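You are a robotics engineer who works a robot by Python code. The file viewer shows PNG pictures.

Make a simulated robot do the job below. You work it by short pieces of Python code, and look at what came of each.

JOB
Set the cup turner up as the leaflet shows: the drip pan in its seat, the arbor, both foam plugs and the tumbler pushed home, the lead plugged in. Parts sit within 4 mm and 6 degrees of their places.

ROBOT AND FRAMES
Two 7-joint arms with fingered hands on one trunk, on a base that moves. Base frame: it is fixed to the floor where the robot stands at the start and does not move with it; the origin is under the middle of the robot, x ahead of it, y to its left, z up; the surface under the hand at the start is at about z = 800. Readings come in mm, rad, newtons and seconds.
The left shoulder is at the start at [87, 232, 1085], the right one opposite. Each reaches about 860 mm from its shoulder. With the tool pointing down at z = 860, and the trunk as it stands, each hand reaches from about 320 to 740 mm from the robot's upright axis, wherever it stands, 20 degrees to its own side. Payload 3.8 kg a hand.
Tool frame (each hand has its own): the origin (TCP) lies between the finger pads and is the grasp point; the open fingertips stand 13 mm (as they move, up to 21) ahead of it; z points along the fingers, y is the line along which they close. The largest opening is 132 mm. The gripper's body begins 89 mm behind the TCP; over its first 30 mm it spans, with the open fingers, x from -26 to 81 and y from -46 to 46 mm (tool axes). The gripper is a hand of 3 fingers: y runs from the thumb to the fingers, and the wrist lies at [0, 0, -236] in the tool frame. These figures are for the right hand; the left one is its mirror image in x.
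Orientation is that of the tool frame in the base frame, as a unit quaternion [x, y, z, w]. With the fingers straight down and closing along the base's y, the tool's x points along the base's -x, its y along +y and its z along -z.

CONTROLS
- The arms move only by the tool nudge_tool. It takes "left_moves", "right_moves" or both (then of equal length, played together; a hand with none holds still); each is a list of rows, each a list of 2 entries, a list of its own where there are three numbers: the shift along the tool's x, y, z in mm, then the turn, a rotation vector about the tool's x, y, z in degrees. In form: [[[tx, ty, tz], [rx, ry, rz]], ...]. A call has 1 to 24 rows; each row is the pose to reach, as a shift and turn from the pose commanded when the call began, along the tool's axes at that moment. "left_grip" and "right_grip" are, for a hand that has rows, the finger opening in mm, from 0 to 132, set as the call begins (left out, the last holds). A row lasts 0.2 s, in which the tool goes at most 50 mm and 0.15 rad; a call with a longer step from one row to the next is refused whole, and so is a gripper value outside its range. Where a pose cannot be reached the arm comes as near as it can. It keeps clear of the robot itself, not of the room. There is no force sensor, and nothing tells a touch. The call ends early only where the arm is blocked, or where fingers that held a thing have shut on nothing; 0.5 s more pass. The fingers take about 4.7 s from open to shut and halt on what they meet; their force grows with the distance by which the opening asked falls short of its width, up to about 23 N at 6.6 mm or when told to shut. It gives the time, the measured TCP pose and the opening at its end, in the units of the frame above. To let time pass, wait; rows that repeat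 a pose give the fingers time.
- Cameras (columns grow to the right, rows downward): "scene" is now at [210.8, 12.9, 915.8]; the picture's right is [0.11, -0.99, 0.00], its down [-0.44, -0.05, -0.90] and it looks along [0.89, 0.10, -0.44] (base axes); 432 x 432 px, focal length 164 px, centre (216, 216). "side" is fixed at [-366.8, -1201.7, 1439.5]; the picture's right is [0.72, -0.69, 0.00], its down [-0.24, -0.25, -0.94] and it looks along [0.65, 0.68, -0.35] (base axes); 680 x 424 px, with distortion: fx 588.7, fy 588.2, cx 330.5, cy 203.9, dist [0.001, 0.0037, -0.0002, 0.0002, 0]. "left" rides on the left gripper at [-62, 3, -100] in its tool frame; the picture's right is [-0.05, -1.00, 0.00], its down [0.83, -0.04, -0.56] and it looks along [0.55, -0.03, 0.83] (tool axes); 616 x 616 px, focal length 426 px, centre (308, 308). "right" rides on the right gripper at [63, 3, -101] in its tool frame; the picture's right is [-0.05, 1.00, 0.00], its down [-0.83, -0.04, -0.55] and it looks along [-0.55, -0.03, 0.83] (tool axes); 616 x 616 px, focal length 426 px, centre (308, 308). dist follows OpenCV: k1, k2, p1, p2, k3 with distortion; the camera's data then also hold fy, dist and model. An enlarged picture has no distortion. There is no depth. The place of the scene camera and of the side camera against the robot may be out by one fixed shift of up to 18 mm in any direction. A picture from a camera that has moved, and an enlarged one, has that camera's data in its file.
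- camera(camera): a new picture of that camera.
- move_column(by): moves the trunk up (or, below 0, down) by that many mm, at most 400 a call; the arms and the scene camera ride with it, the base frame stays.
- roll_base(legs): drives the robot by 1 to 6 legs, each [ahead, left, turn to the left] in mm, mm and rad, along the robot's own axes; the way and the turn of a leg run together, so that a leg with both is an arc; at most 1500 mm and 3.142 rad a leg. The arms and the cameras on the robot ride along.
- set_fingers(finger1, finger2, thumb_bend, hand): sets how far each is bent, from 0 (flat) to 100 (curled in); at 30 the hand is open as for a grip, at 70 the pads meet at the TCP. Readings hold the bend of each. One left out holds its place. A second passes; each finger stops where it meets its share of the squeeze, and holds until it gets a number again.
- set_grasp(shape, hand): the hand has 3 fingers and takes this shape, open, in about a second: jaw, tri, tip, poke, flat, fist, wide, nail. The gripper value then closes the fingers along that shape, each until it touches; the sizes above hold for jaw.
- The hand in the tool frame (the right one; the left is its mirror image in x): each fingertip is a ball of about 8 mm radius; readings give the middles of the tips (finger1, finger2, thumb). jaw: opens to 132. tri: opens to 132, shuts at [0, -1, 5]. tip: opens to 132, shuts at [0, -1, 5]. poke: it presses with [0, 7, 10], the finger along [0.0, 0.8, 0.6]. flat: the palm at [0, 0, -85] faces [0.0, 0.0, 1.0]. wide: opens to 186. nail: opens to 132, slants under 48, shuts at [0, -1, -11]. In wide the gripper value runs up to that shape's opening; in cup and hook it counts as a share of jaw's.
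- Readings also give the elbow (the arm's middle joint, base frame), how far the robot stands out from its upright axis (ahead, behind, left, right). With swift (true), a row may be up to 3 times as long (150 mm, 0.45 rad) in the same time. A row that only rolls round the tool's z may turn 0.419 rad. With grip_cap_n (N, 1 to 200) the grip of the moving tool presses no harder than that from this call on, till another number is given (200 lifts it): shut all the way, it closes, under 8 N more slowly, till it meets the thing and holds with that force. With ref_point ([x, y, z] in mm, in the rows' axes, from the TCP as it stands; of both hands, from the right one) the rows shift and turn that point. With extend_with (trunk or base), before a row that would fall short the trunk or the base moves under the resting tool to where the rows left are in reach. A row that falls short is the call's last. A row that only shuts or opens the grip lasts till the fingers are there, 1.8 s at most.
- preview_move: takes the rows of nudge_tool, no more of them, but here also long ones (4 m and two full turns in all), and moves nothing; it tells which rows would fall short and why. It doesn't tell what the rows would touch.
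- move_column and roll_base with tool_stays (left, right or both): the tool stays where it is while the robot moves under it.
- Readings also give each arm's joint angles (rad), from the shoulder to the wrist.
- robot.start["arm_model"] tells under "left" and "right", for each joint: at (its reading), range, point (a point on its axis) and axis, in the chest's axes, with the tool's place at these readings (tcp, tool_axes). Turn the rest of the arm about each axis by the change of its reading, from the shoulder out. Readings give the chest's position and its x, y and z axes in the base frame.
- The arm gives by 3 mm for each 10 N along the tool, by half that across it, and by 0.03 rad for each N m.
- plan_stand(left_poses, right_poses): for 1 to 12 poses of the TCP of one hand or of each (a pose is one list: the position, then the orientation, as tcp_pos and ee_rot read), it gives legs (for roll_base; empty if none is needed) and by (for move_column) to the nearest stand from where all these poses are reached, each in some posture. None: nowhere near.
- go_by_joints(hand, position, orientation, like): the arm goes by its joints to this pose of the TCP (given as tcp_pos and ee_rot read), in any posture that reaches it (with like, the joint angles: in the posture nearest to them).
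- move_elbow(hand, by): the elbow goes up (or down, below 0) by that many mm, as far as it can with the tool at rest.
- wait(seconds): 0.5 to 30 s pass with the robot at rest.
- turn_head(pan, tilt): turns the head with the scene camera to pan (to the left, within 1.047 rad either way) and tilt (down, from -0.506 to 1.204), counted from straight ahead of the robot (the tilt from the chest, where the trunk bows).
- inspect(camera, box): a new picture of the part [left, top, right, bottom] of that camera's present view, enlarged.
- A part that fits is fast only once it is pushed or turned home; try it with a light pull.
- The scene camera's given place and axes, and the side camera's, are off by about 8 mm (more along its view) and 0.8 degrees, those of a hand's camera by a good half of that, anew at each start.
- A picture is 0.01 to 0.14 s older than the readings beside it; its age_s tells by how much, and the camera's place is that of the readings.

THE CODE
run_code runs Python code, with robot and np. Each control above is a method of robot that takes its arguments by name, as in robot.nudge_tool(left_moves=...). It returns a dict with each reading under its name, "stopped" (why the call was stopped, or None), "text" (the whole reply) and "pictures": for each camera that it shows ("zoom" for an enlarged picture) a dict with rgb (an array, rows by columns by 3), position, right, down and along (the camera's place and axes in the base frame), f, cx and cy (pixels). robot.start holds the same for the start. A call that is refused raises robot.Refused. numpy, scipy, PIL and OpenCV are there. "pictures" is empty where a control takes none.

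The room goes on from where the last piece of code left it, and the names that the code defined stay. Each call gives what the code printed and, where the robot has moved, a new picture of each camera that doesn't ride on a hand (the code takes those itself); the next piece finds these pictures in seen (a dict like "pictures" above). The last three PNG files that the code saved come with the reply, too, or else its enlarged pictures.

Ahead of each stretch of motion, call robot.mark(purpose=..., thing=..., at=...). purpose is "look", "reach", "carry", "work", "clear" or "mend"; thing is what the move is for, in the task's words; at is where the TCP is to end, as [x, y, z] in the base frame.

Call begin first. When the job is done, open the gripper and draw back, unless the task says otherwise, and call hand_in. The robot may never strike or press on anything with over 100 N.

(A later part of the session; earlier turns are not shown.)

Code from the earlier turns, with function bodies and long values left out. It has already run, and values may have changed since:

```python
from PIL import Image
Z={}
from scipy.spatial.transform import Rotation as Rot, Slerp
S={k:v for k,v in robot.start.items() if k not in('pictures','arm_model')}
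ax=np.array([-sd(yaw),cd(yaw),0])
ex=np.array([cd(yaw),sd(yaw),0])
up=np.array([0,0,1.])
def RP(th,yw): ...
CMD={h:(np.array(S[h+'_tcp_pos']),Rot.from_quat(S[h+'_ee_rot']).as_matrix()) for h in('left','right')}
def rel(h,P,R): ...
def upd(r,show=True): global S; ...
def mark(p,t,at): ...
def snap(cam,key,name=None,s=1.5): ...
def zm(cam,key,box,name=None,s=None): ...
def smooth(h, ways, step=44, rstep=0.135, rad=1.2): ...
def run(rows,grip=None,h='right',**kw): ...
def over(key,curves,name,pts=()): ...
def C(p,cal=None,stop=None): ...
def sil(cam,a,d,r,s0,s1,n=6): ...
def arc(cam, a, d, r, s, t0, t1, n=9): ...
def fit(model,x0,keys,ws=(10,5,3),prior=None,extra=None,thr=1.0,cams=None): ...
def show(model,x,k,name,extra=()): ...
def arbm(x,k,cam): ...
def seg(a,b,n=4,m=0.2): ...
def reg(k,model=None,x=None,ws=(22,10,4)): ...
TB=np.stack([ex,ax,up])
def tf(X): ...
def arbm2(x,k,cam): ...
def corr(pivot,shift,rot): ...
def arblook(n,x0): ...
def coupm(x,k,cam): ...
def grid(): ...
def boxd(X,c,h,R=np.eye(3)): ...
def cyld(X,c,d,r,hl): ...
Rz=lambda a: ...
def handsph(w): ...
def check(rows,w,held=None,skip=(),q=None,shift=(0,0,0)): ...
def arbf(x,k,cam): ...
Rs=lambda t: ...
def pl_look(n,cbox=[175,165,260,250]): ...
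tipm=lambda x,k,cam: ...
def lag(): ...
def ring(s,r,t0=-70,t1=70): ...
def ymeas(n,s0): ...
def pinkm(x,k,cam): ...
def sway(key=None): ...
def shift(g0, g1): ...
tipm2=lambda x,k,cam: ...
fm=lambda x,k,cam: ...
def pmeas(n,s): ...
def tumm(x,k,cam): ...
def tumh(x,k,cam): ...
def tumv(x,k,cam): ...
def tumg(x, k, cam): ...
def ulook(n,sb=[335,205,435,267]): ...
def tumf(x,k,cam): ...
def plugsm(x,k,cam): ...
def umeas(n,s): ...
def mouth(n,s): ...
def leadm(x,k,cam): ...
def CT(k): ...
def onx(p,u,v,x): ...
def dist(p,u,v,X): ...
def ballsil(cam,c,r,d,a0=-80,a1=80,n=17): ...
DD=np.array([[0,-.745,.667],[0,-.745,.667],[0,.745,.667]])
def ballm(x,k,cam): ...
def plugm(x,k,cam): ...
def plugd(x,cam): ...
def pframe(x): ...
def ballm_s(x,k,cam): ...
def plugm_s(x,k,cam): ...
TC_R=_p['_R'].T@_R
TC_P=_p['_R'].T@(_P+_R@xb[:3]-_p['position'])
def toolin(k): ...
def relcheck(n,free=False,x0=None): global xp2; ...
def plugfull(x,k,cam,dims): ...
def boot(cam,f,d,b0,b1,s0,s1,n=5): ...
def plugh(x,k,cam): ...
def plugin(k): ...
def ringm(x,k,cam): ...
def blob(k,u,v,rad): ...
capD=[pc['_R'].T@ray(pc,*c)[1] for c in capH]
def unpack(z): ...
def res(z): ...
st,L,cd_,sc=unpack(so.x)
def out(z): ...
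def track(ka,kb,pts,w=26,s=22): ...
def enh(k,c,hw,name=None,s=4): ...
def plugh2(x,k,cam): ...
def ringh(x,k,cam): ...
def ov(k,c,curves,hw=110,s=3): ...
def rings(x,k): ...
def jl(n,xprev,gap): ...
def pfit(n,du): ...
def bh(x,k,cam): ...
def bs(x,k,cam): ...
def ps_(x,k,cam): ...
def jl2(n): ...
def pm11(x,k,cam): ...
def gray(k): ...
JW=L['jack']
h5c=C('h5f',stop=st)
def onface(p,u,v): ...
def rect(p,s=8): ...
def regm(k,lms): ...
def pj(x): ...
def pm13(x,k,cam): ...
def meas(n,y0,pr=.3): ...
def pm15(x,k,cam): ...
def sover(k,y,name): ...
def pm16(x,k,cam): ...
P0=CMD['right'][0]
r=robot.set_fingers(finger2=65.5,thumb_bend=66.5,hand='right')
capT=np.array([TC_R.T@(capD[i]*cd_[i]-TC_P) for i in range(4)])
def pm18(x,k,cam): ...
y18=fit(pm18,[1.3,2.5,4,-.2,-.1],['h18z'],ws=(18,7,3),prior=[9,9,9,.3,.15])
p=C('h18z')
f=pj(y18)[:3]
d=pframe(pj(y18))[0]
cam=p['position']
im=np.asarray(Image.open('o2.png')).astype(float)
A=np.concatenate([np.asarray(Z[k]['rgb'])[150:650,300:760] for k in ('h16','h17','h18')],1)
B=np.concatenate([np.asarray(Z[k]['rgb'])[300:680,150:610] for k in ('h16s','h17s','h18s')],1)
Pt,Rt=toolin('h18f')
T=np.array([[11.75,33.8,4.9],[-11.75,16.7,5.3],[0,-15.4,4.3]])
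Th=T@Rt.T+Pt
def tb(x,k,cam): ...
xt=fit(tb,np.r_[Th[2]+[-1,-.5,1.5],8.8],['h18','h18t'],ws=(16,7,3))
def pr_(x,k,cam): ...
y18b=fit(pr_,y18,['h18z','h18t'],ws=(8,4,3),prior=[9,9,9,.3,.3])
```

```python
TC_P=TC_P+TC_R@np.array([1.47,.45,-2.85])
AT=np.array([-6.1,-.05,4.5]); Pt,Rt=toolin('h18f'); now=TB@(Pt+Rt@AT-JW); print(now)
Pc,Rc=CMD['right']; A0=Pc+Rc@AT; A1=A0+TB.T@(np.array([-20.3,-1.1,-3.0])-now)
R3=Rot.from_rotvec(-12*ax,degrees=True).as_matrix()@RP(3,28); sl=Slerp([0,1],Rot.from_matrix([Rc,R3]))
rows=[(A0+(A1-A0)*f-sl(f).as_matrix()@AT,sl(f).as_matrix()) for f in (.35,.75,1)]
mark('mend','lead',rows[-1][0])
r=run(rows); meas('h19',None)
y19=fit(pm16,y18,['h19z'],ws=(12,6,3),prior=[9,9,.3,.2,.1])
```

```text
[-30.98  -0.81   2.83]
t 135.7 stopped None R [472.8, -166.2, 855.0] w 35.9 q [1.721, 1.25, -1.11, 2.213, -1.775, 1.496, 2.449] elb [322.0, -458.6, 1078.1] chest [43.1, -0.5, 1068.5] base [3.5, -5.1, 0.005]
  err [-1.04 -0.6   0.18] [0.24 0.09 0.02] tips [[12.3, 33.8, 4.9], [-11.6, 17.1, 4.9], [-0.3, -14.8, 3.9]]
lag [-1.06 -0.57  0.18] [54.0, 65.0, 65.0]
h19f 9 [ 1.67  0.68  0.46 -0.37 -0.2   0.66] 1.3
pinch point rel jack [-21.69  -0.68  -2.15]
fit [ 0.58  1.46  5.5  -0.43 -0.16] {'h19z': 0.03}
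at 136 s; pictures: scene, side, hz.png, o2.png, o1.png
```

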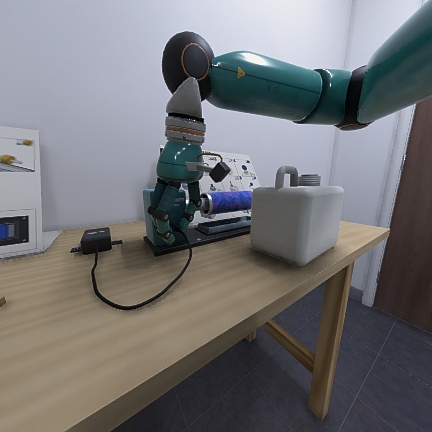

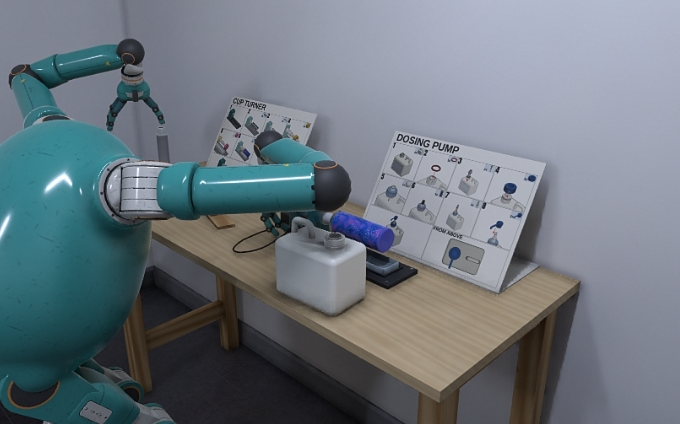

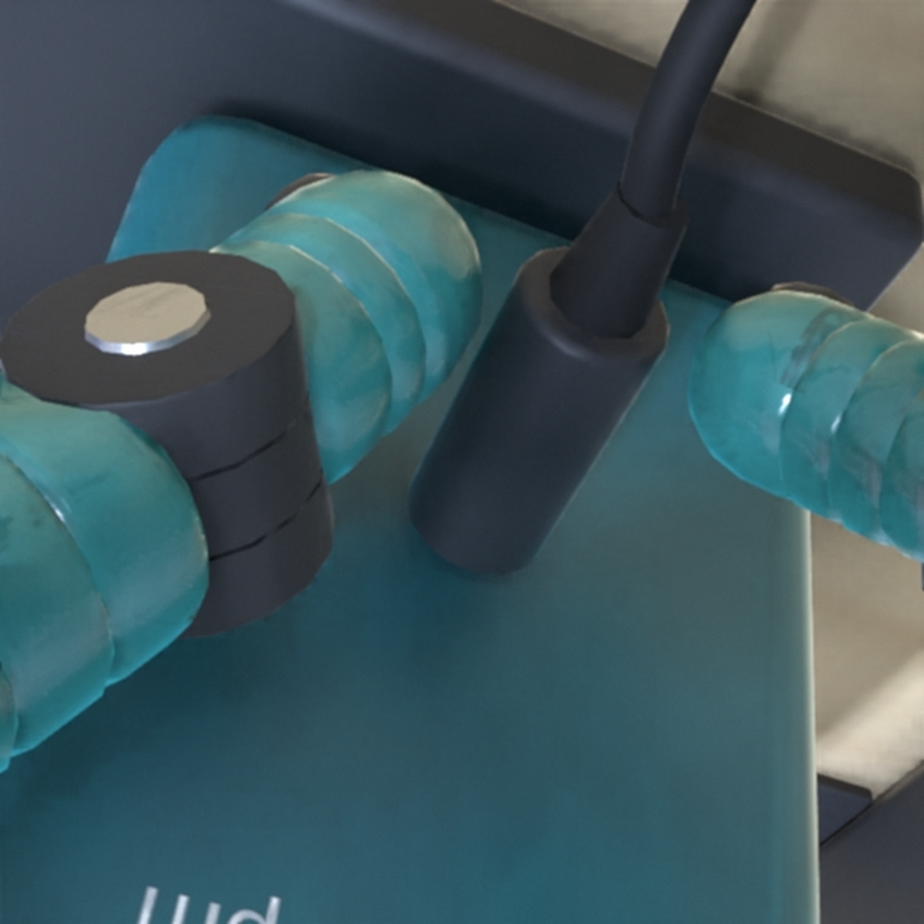

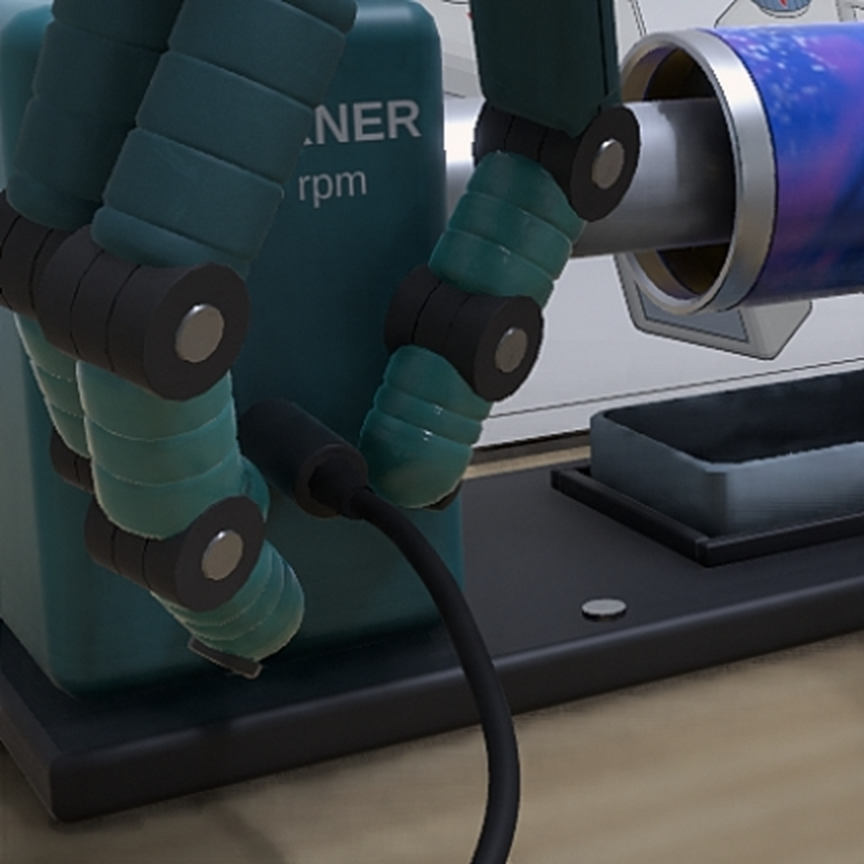

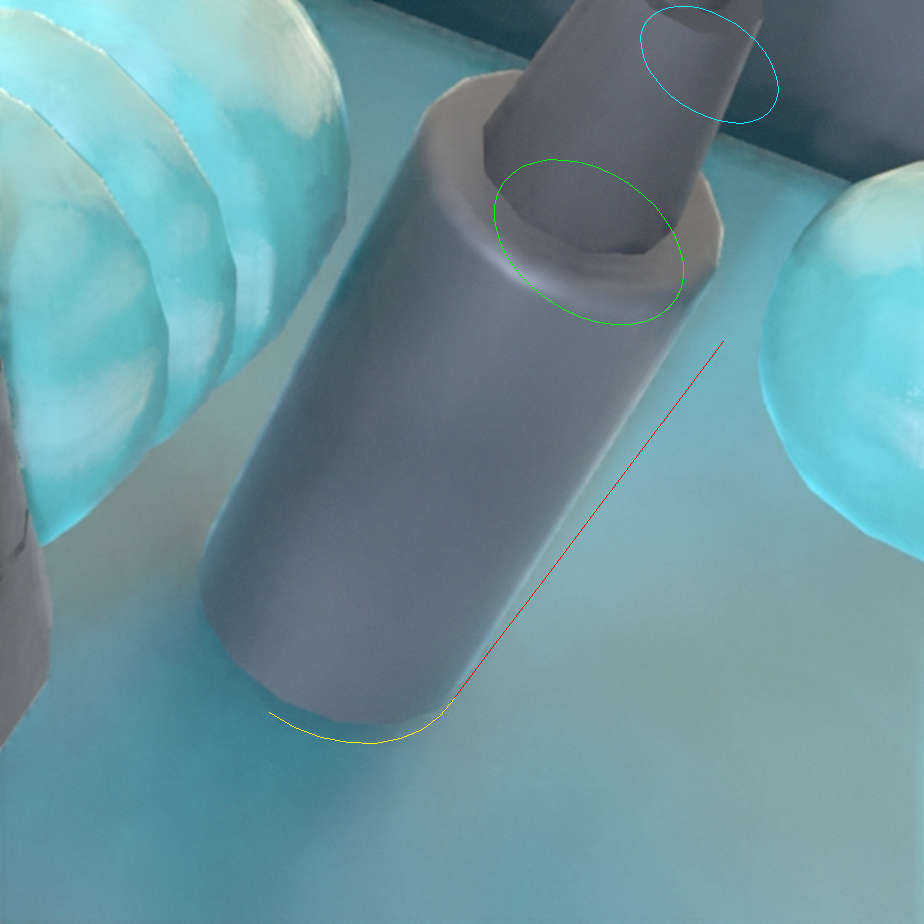

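```python
P0=CMD['right'][0]
mark('work','lead',P0+1.0*ex+.6*ax+2.6*up)
r=robot.set_fingers(finger2=69.7,thumb_bend=69.7,hand='right'); upd(r); print(S['right_fingertips'],S['right_bend'],lag())
r=run([corr(P0,s,[0,0,0]) for s in ([.4,.3,1.4],[1.2,.6,2.6],[2.2,.6,2.6])])
meas('h20',None)
def pm20(x,k,cam):
    f=pj(x)[:3]; d=pframe(pj(x))[0]
    return [sil(cam,f,d,6.11,-12,-1,6)[1],sil(cam,f,d,6.11,-5,-1,3)[0]]+arc(cam,f,d,6.11,0,-75,75,11)+boot(cam,f,d,3.81,2.63,-32,-35)+arc(cam,f,d,5.85,-25.75,120,135,3)+arc(cam,f,d,5.85,-25.75,-135,-120,3)
y20=fit(pm20,[.3,.5,1.5,-.3,-.15],['h20'],ws=(14,7,3),prior=[9,9,9,.3,.15]); show(pm20,y20,'h20','hz.png'); sover('h20s',y20,'o2.png')
```

```text
t 136.9 stopped None R [473.2, -166.0, 855.1] w 32.0 q [1.721, 1.25, -1.11, 2.211, -1.775, 1.494, 2.445] elb [322.0, -458.6, 1078.1] chest [43.0, -0.2, 1068.4] base [3.5, -5.1, 0.005]
[[12.3, 33.8, 4.9], [-11.9, 10.1, 5.6], [-0.3, -12.5, 3.0]] [54.0, 68.0, 68.0] [-0.65 -0.38  0.28]
t 137.9 stopped None R [474.1, -165.6, 857.7] w 32.0 q [1.726, 1.246, -1.108, 2.204, -1.77, 1.499, 2.443] elb [321.2, -456.6, 1078.0] chest [42.7, -0.5, 1068.5] base [3.5, -5.1, 0.005]
  err [-1.93 -0.66  0.28] [0.07 0.18 0.22] tips [[12.3, 33.8, 4.9], [-11.9, 10.1, 5.6], [-0.3, -11.2, 2.2]]
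lag [-1.94 -0.61  0.28] [54.0, 68.0, 67.0]
h20f 9 [ 0.83  0.45 -0.77 -0.04 -0.1   0.03] 0.3
pinch point rel jack [-20.28  -0.15  -0.81]
fit [ 0.09 -0.39 -1.29 -0.13 -0.13] {'h20': 0.09}
at 138 s; pictures: scene, side, o1.png, hz.png, o2.png
```

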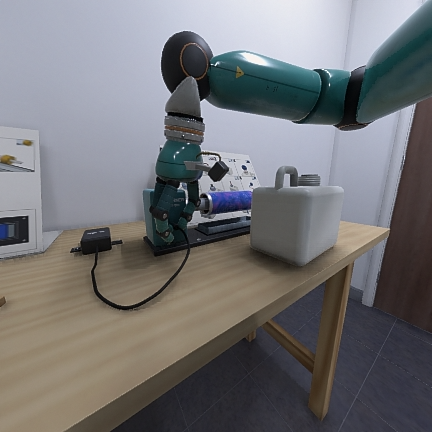

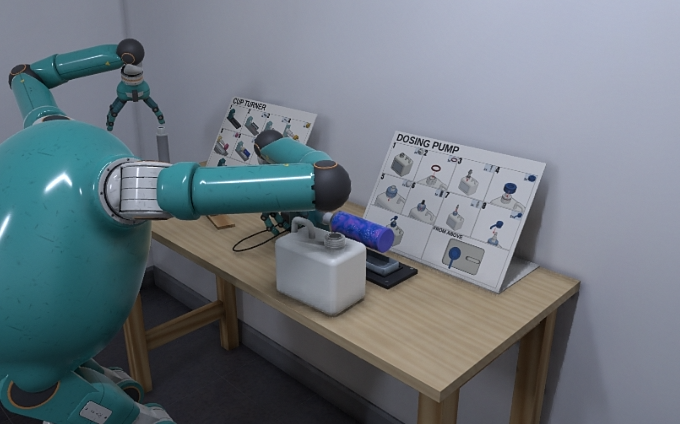

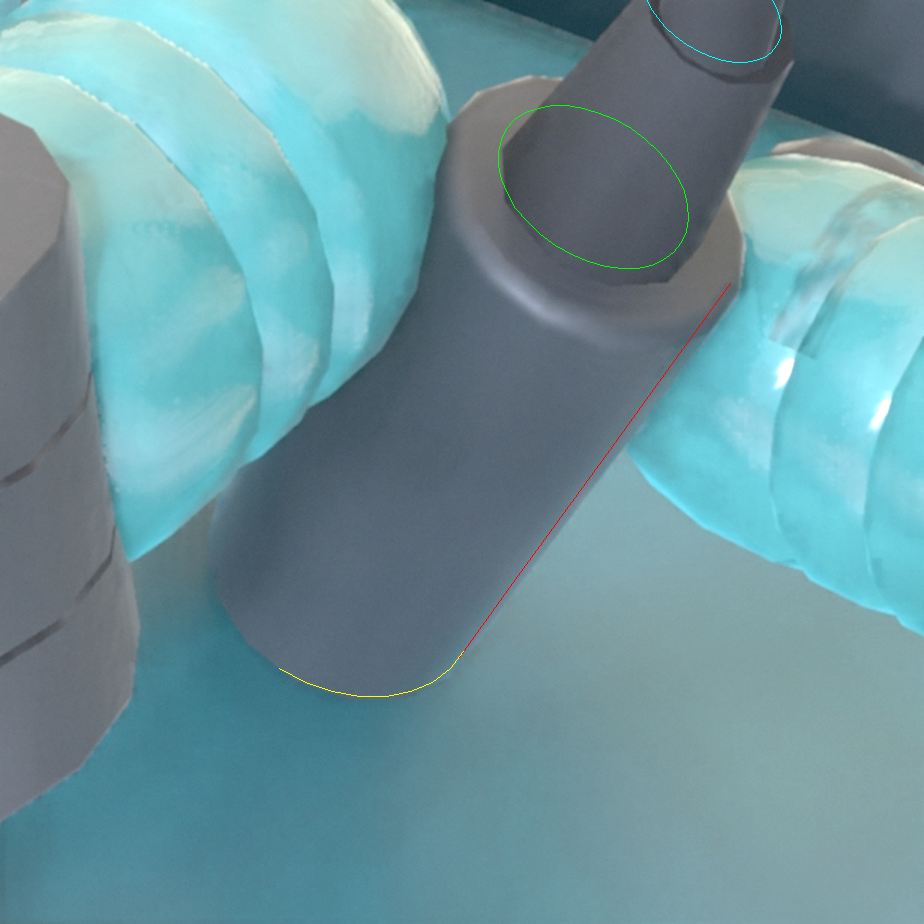

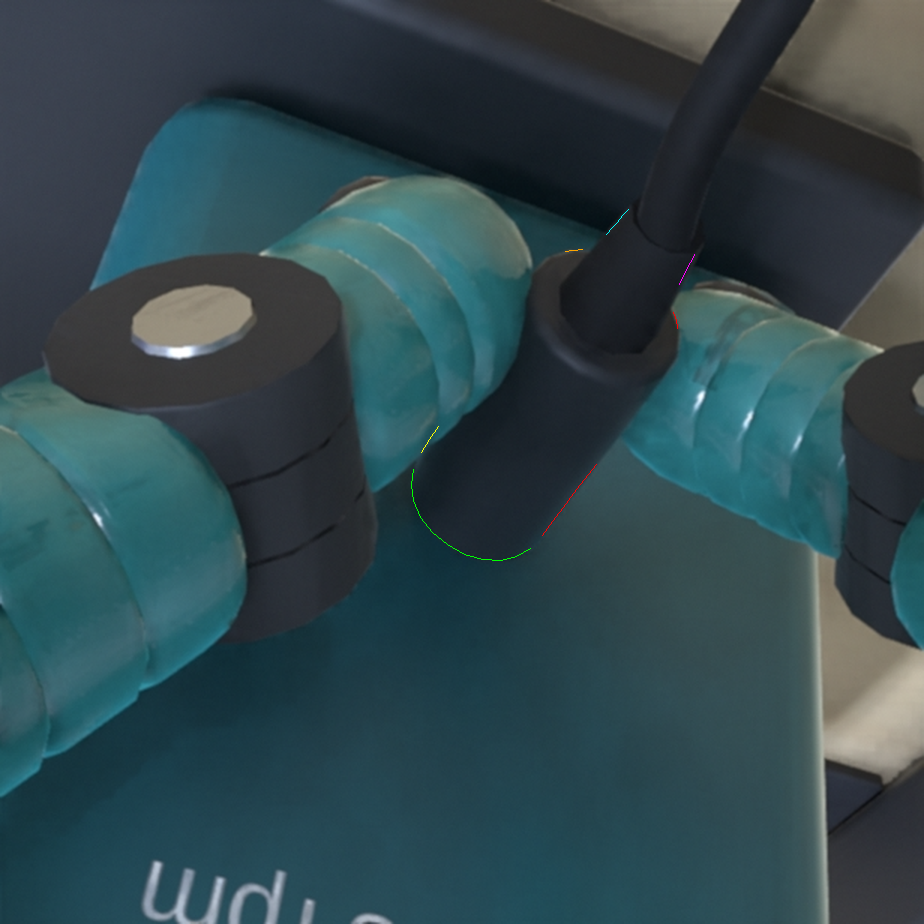

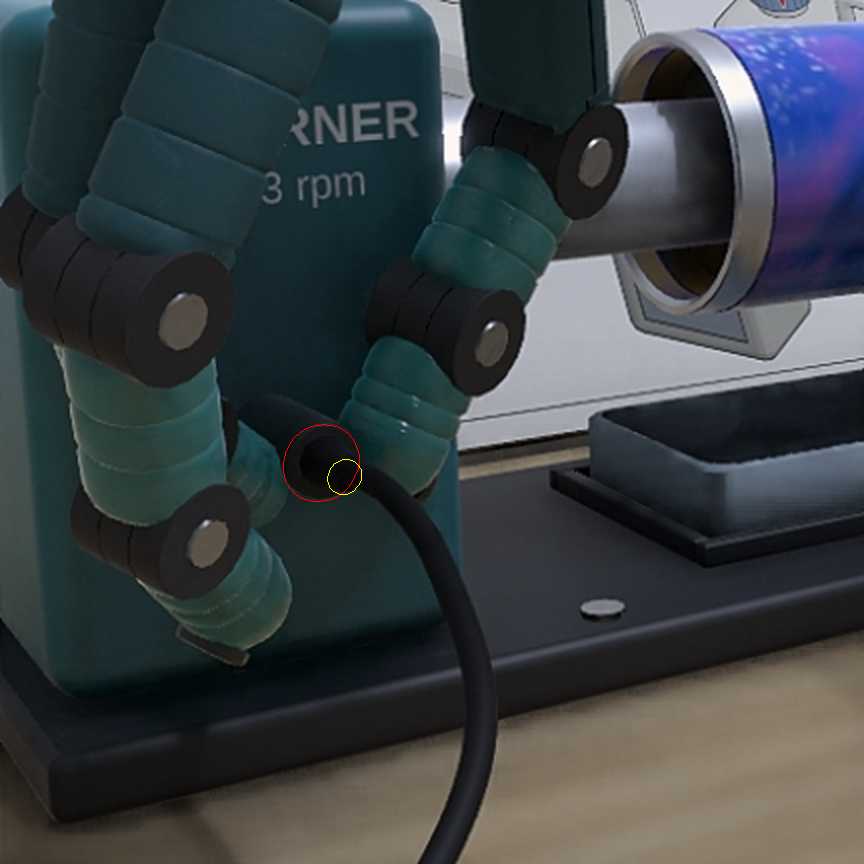

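```python
P0=CMD['right'][0]
mark('work','lead',P0-1.5*ex)
r=run([corr(P0,s,[0,0,0]) for s in ([1.0,0,-.3],[1.5,0,-.4],[1.5,0,-.4],[-.6,0,-.4],[-2.4,0,-.4])])
meas('h21',None)
y21=fit(pm20,y20,['h21'],ws=(14,7,3),prior=[9,9,9,.3,.15]); show(pm20,y21,'h21','hz.png'); sover('h21s',y21,'o2.png')
```

```text
t 139.0 stopped None R [475.5, -166.4, 856.3] w 31.7 q [1.723, 1.246, -1.107, 2.208, -1.773, 1.499, 2.445] elb [321.2, -456.6, 1078.0] chest [43.1, -0.4, 1068.5] base [3.6, -5.1, 0.005]
  err [ 1.87 -1.4  -0.72] [0.09 0.18 0.11] tips [[12.3, 33.8, 4.9], [-12.8, 10.4, 5.7], [-0.3, -11.2, 2.2]]
lag [ 1.84 -1.45 -0.72] [54.0, 68.0, 67.0]
h21f 9 [ 0.99  0.54 -0.93 -0.14 -0.1   0.12] 0.3
pinch point rel jack [-19.54  -0.28  -1.17]
fit [ 0.01 -1.52 -1.55 -0.11 -0.1 ] {'h21': 0.1}
at 139 s; pictures: scene, side, o1.png, hz.png, o2.png
```

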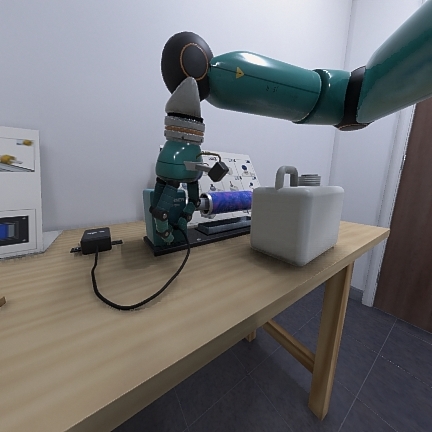

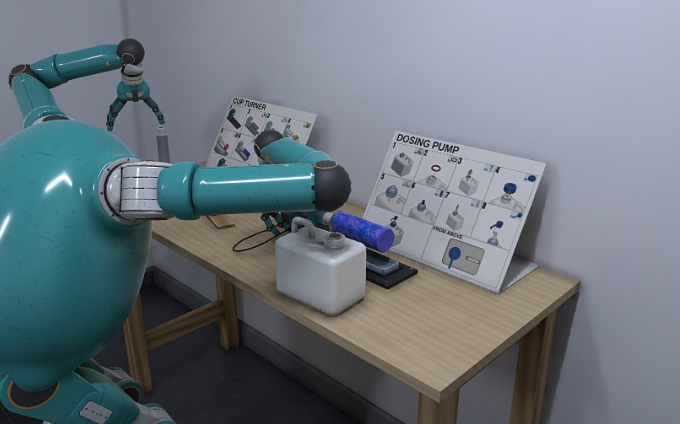

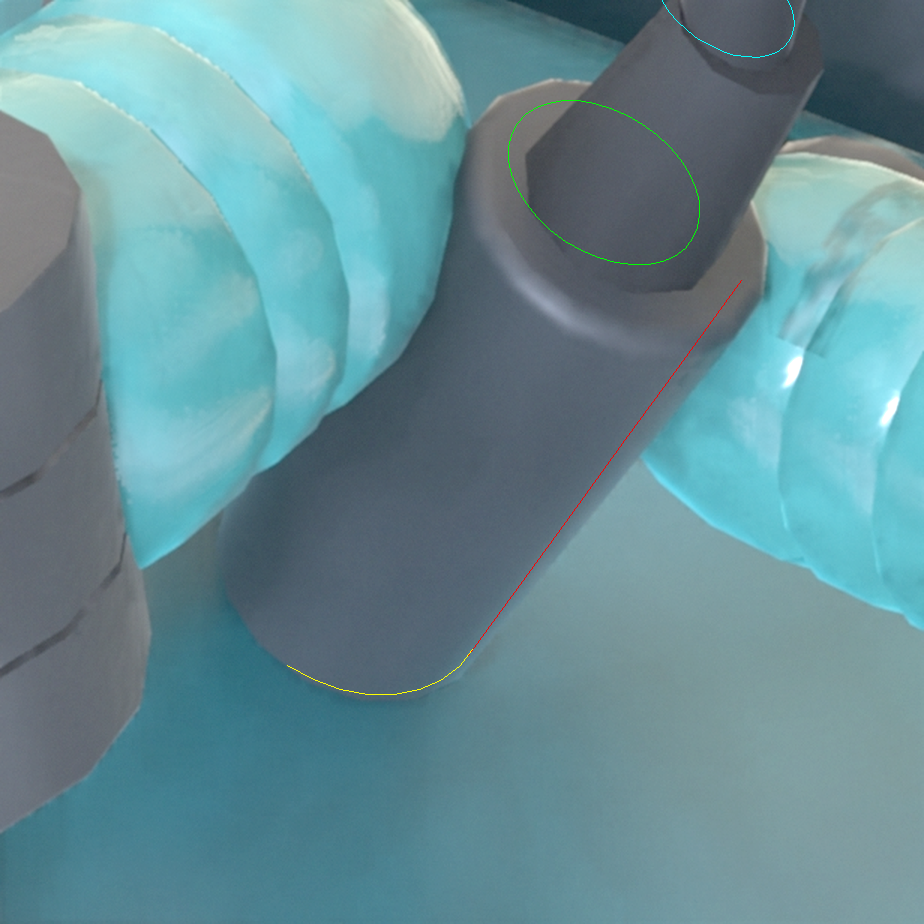

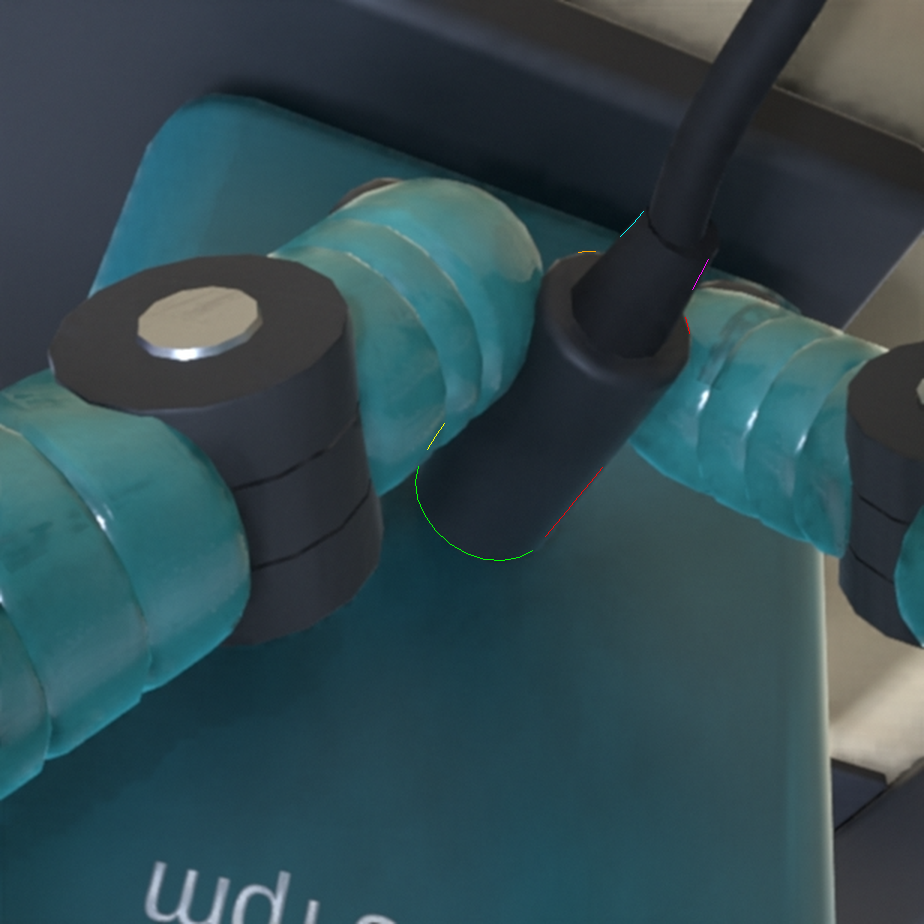

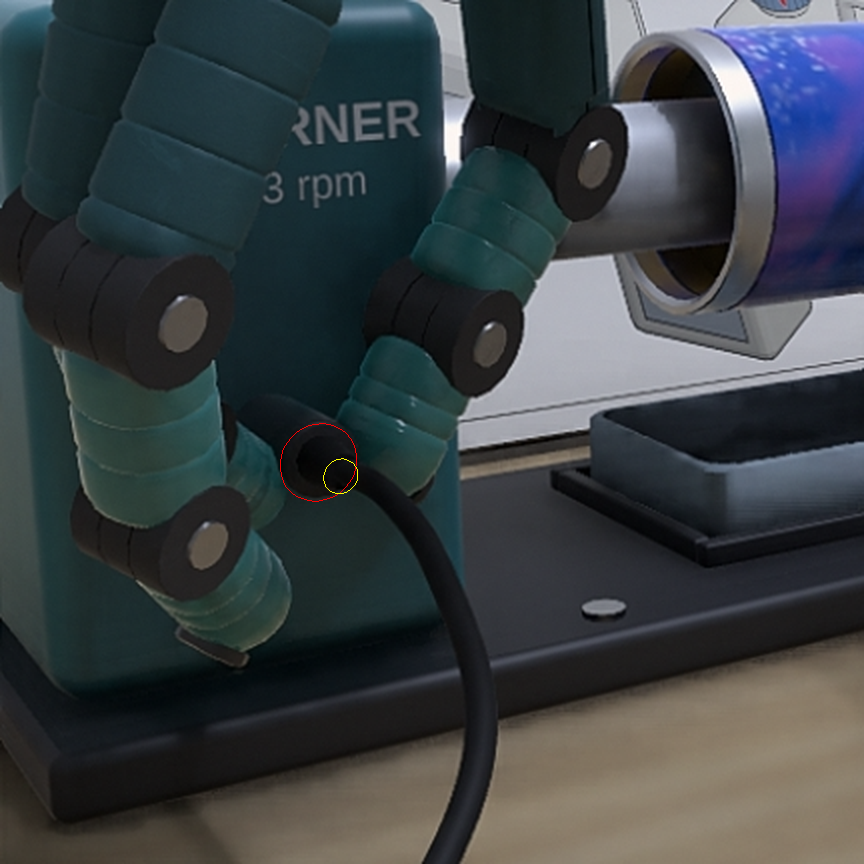

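```python
P0=CMD['right'][0]
mark('clear','lead',P0)
r=run([corr(P0,[1.1,-.5,-.2],[0,0,0])])
r=robot.set_fingers(finger1=50,finger2=58,thumb_bend=60,hand='right'); upd(r); print(S['right_fingertips'],S['right_bend'],lag())
meas('h22',None)
y22=fit(pm18,[0,-.5,0,-.15,-.12],['h22'],ws=(16,7,3),prior=[9,9,9,.3,.15]); show(pm18,y22,'h22','hz.png'); sover('h22s',y22,'o2.png')
```

```text
t 139.6 stopped None R [475.7, -166.6, 856.2] w 31.7 q [1.721, 1.246, -1.107, 2.204, -1.773, 1.497, 2.442] elb [321.2, -456.6, 1078.0] chest [42.9, -0.4, 1068.5] base [3.5, -5.1, 0.005]
  err [ 0.96 -1.13 -0.62] [0.1  0.07 0.23] tips [[12.3, 33.8, 4.9], [-12.8, 10.4, 5.7], [-0.3, -11.2, 2.2]]
t 140.7 stopped None R [473.9, -165.3, 857.2] w 52.2 q [1.721, 1.248, -1.107, 2.204, -1.773, 1.497, 2.442] elb [321.2, -456.6, 1078.0] chest [43.0, -0.4, 1068.5] base [3.5, -5.1, 0.005]
[[11.7, 41.0, 5.5], [-11.9, 28.3, 4.3], [0.2, -26.2, 3.4]] [50.0, 58.0, 60.0] [-0.83  0.2   0.38]
lag [-0.83  0.2   0.38] [50.0, 58.0, 60.0]
h22f 9 [ 2.29  1.74 -0.09 -0.09 -0.08  0.15] 0.8
pinch point rel jack [-18.92  -0.66  -1.15]
fit [-0.09 -0.03 -1.77 -0.05 -0.09] {'h22': 0.04}
at 141 s; pictures: scene, side, o1.png, hz.png, o2.png
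```

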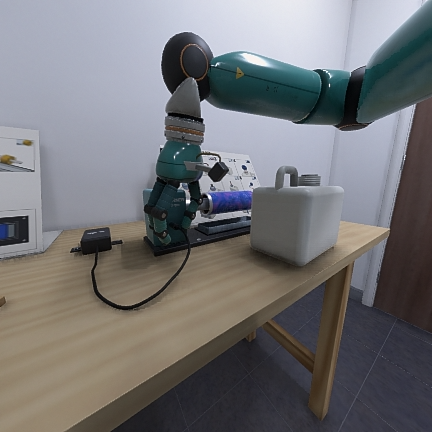

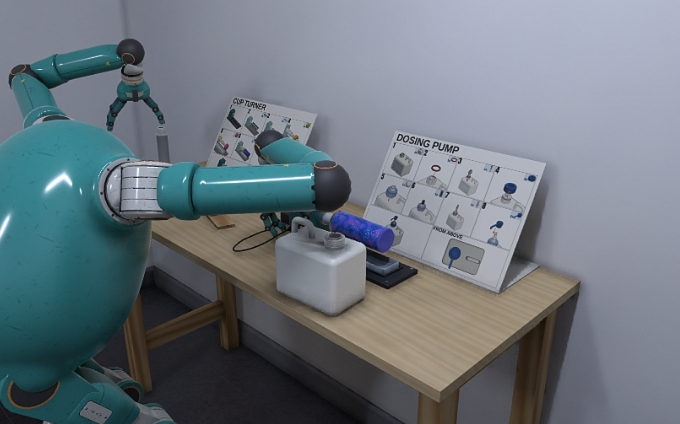

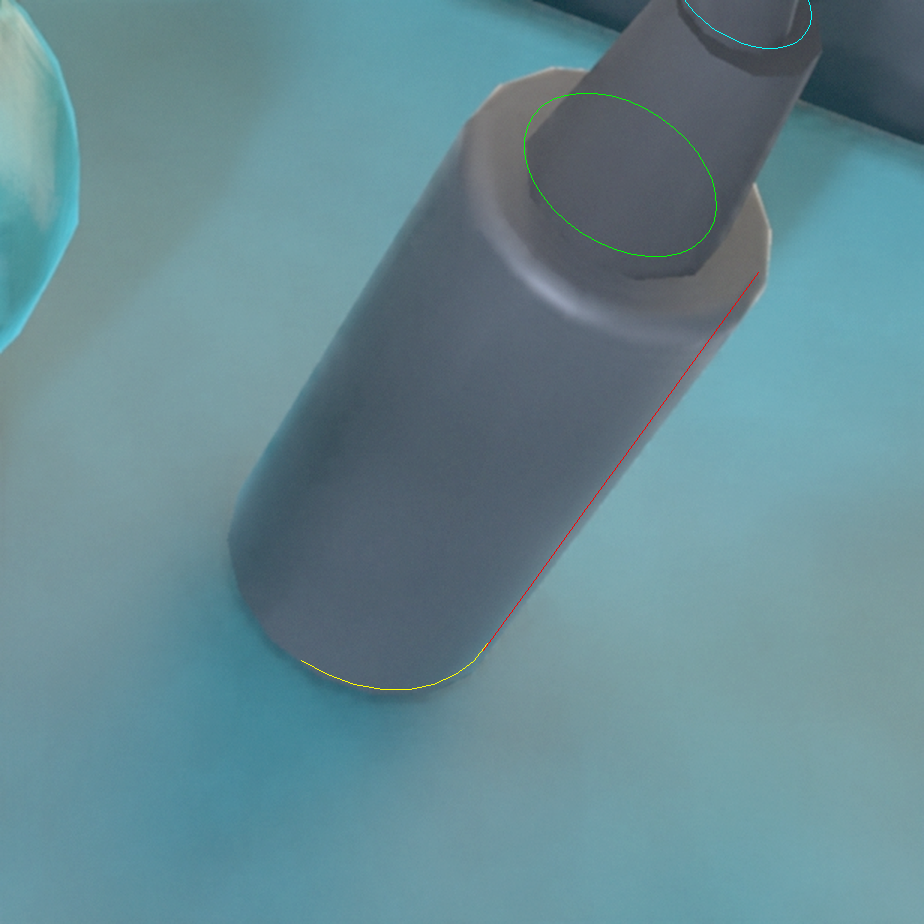

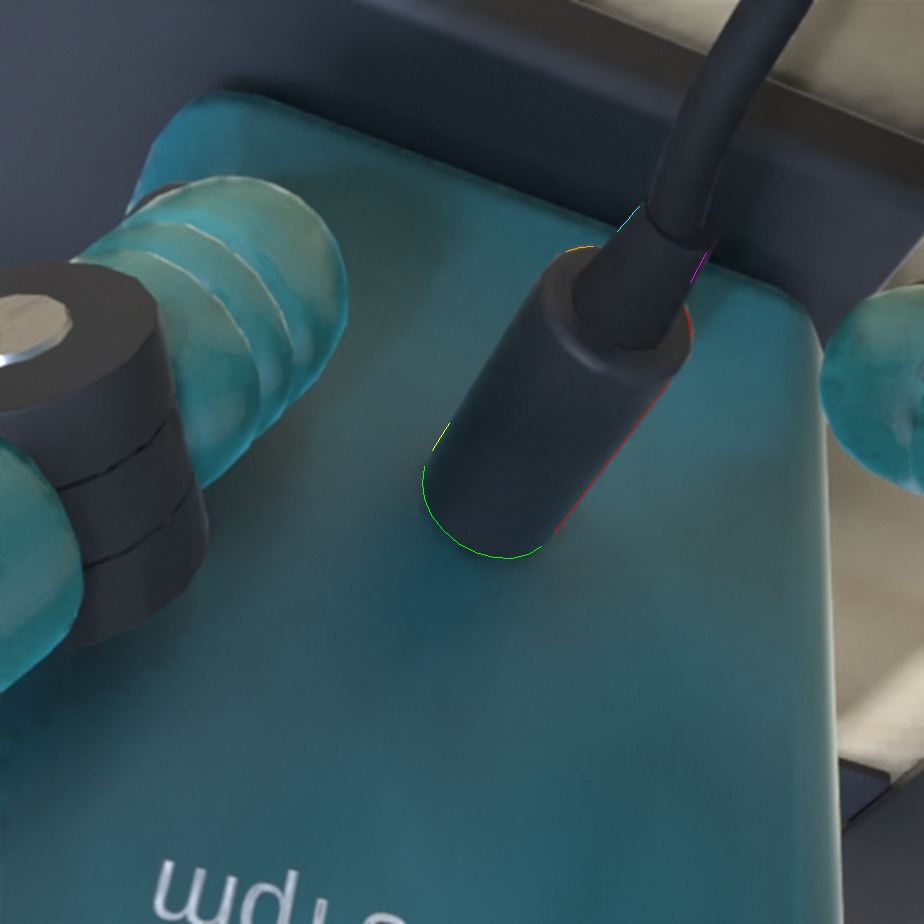

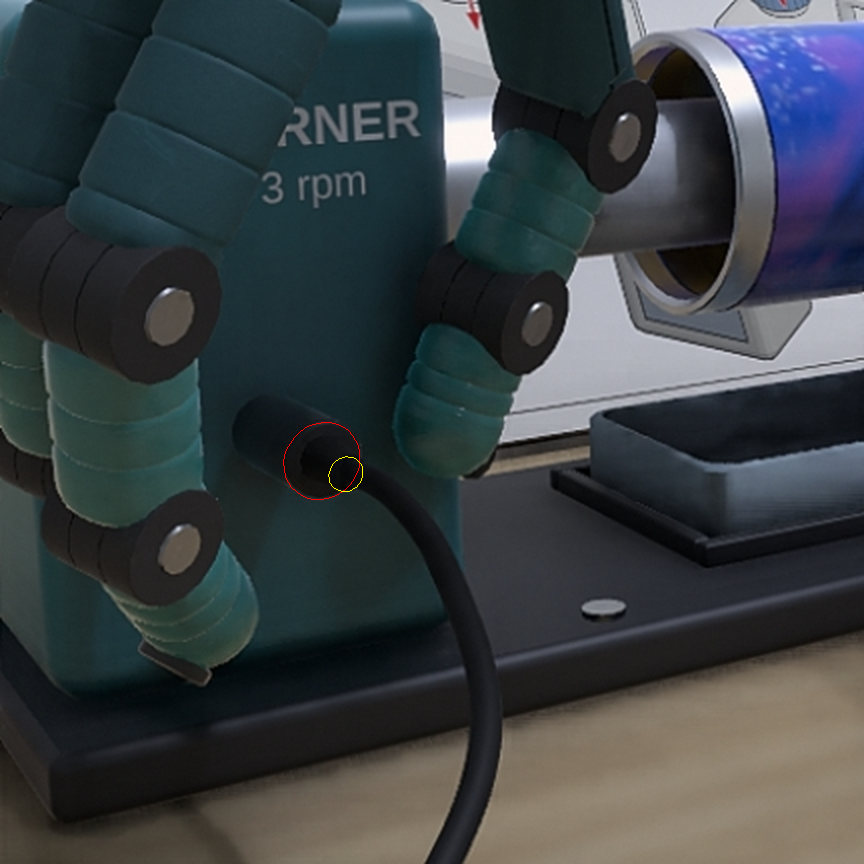

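```python
P0,R0=CMD['right']; Pf=np.array([425.,-150,1020])
rows=smooth('right',[(P0+[-20,2,45],R0),(Pf,RP(8,28))],step=26,rstep=.1,rad=1.0); print(len(rows))
check(rows[:3],50); check(rows[3:],132)
pv=robot.preview_move(right_moves=[rel('right',*w) for w in rows]); print(pv['text'])
if 'every row is in reach' in pv['text']:
    mark('clear','lead',Pf); r=run(rows,grip=132,grip_cap_n=200)
    zm('scene','fin1',[140,170,270,300],'o1.png'); zm('side','fin2',[240,180,440,305],'o2.png'); snap('right','fin3','hz.png')
```

```text
9
{'table': (41, 0, 0), 'motor': (3, 0, 9), 'coup': (22, 0, 9), 'arbor': (28, 0, 9), 'base': (38, 0, 8), 'tumb': (38, 0, 10)} q [ 1.81  1.27 -1.05  2.25 -1.64  1.58  2.48]
{'motor': (24, 0, 8), 'tumb': (43, 0, 9)} q [ 2.05  1.25 -0.92  2.1  -1.25  1.78  2.47]
every row is in reach
right fingertips at the last pose, as now bent (base frame): [[396.0, -119.0, 1013.0], [422.0, -119.0, 1016.0], [438.0, -173.0, 1016.0]]
t 143.0 stopped None R [424.6, -151.0, 1020.3] w 129.9 q [2.047, 1.253, -0.915, 2.103, -1.251, 1.78, 2.475] elb [325.7, -439.3, 1158.7] chest [43.6, -0.1, 1067.8] base [3.5, -5.1, 0.005]
  err [-0.4 -1.   0.3] [-0.14 -0.31 -0.06] tips [[12.3, 75.8, 4.8], [-12.3, 73.2, 4.6], [-0.4, -75.0, 3.9]]
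at 143 s; pictures: scene, side, o1.png, o2.png, hz.png
```

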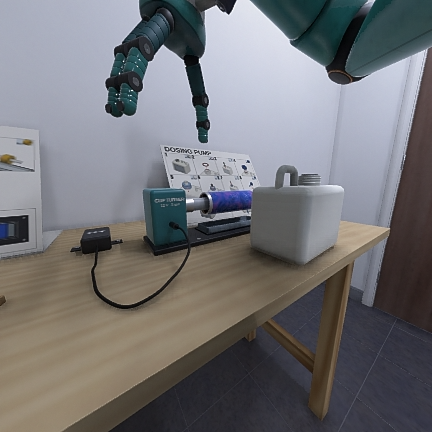

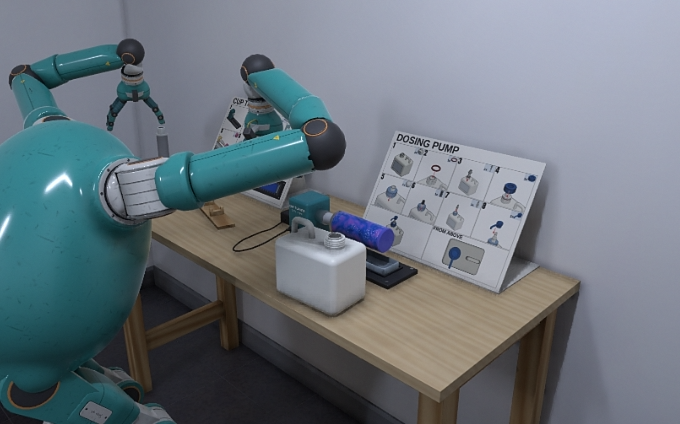

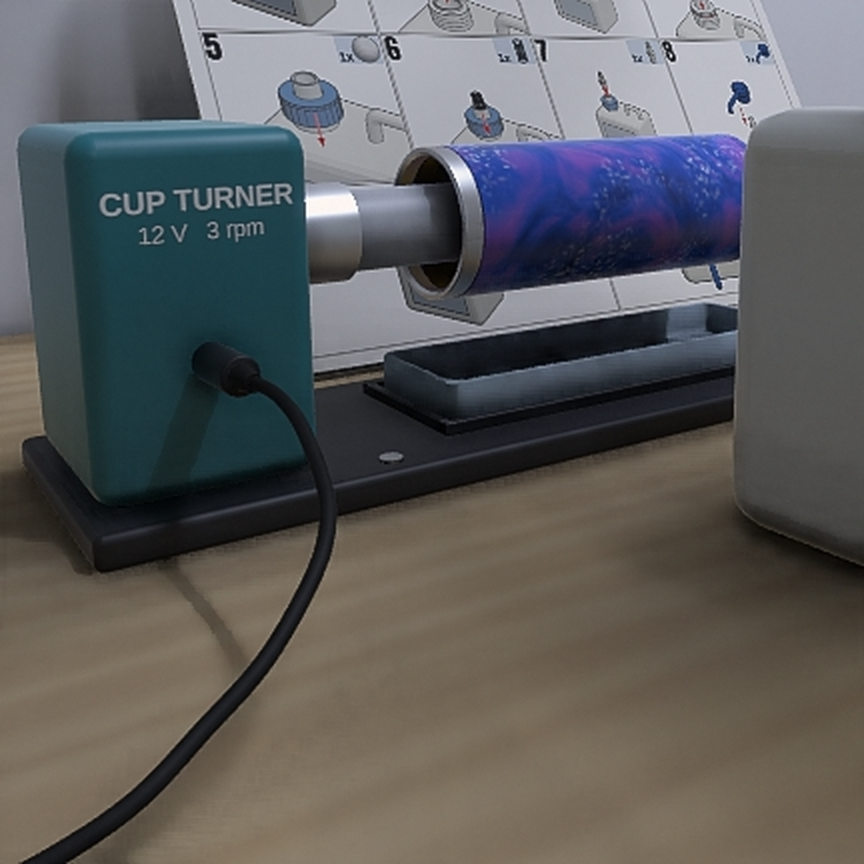

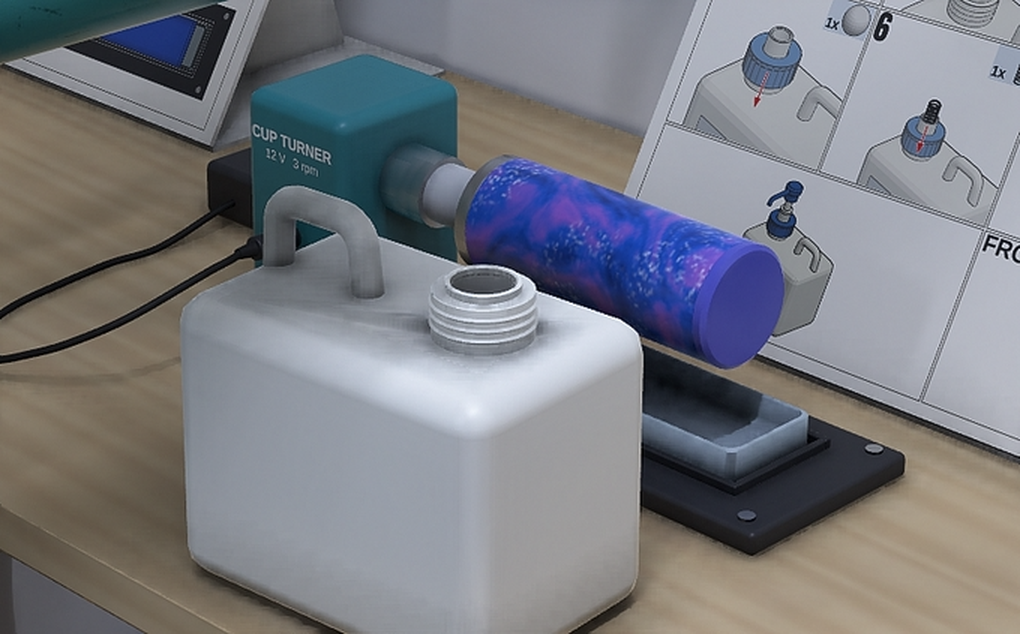

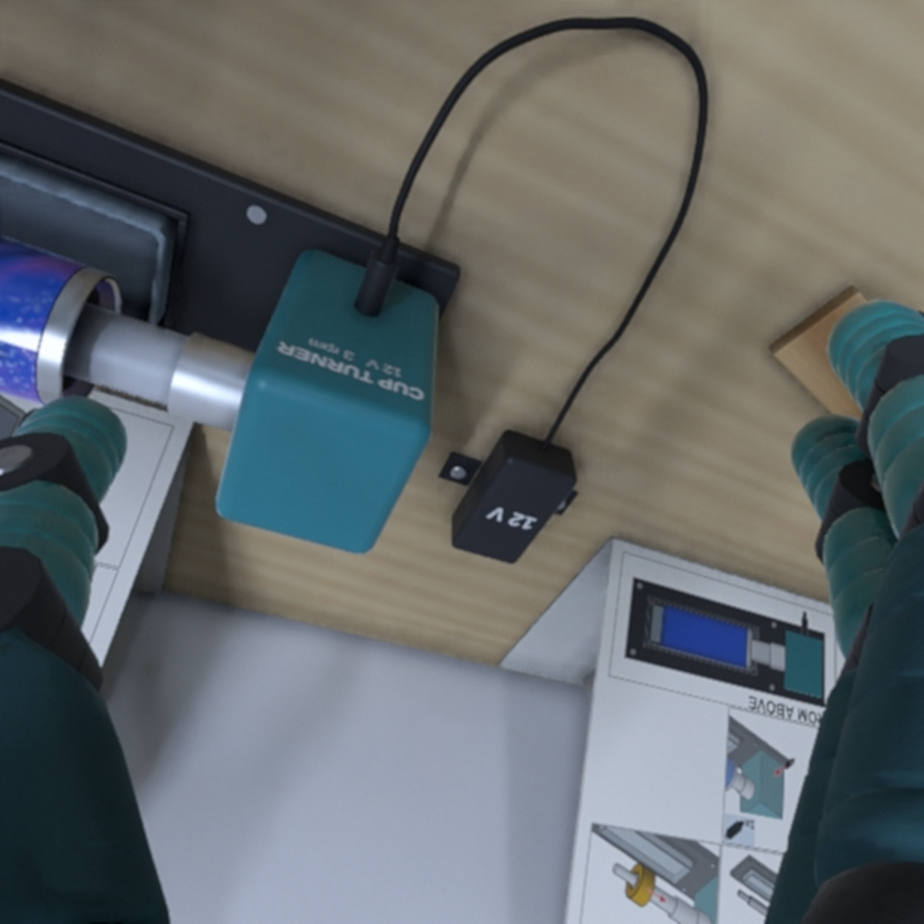

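```python
zm('scene','finc',[175,165,260,250]); reg('finc',ws=(12,4)); m_=mouth('fin',-35)
zm('scene','fint',[165,212,205,252]); sover('fint',y22,'o2.png'); im=np.asarray(Image.open('o2.png')).astype(float); Image.fromarray((255*np.clip(im/150,0,1)**.7).astype(np.uint8)).save('o2.png')
p=zm('right','finl',[410,365,570,525]); Image.fromarray(np.asarray(p['rgb']).astype(np.uint8)).rotate(197,Image.BICUBIC).save('o1.png')
a0=np.asarray(robot.start['pictures']['side']['rgb']); a1=np.asarray(robot.camera(camera='side')['pictures']['side']['rgb'])
Image.fromarray(np.concatenate([a0,a1],0).astype(np.uint8)).save('hz.png')
```

```text
fit [0.48 0.5  0.04] {'finc': 0.11}
fit [-35.01] {'finc': 0.24}
at 143 s; pictures: o2.png, o1.png, hz.png
```

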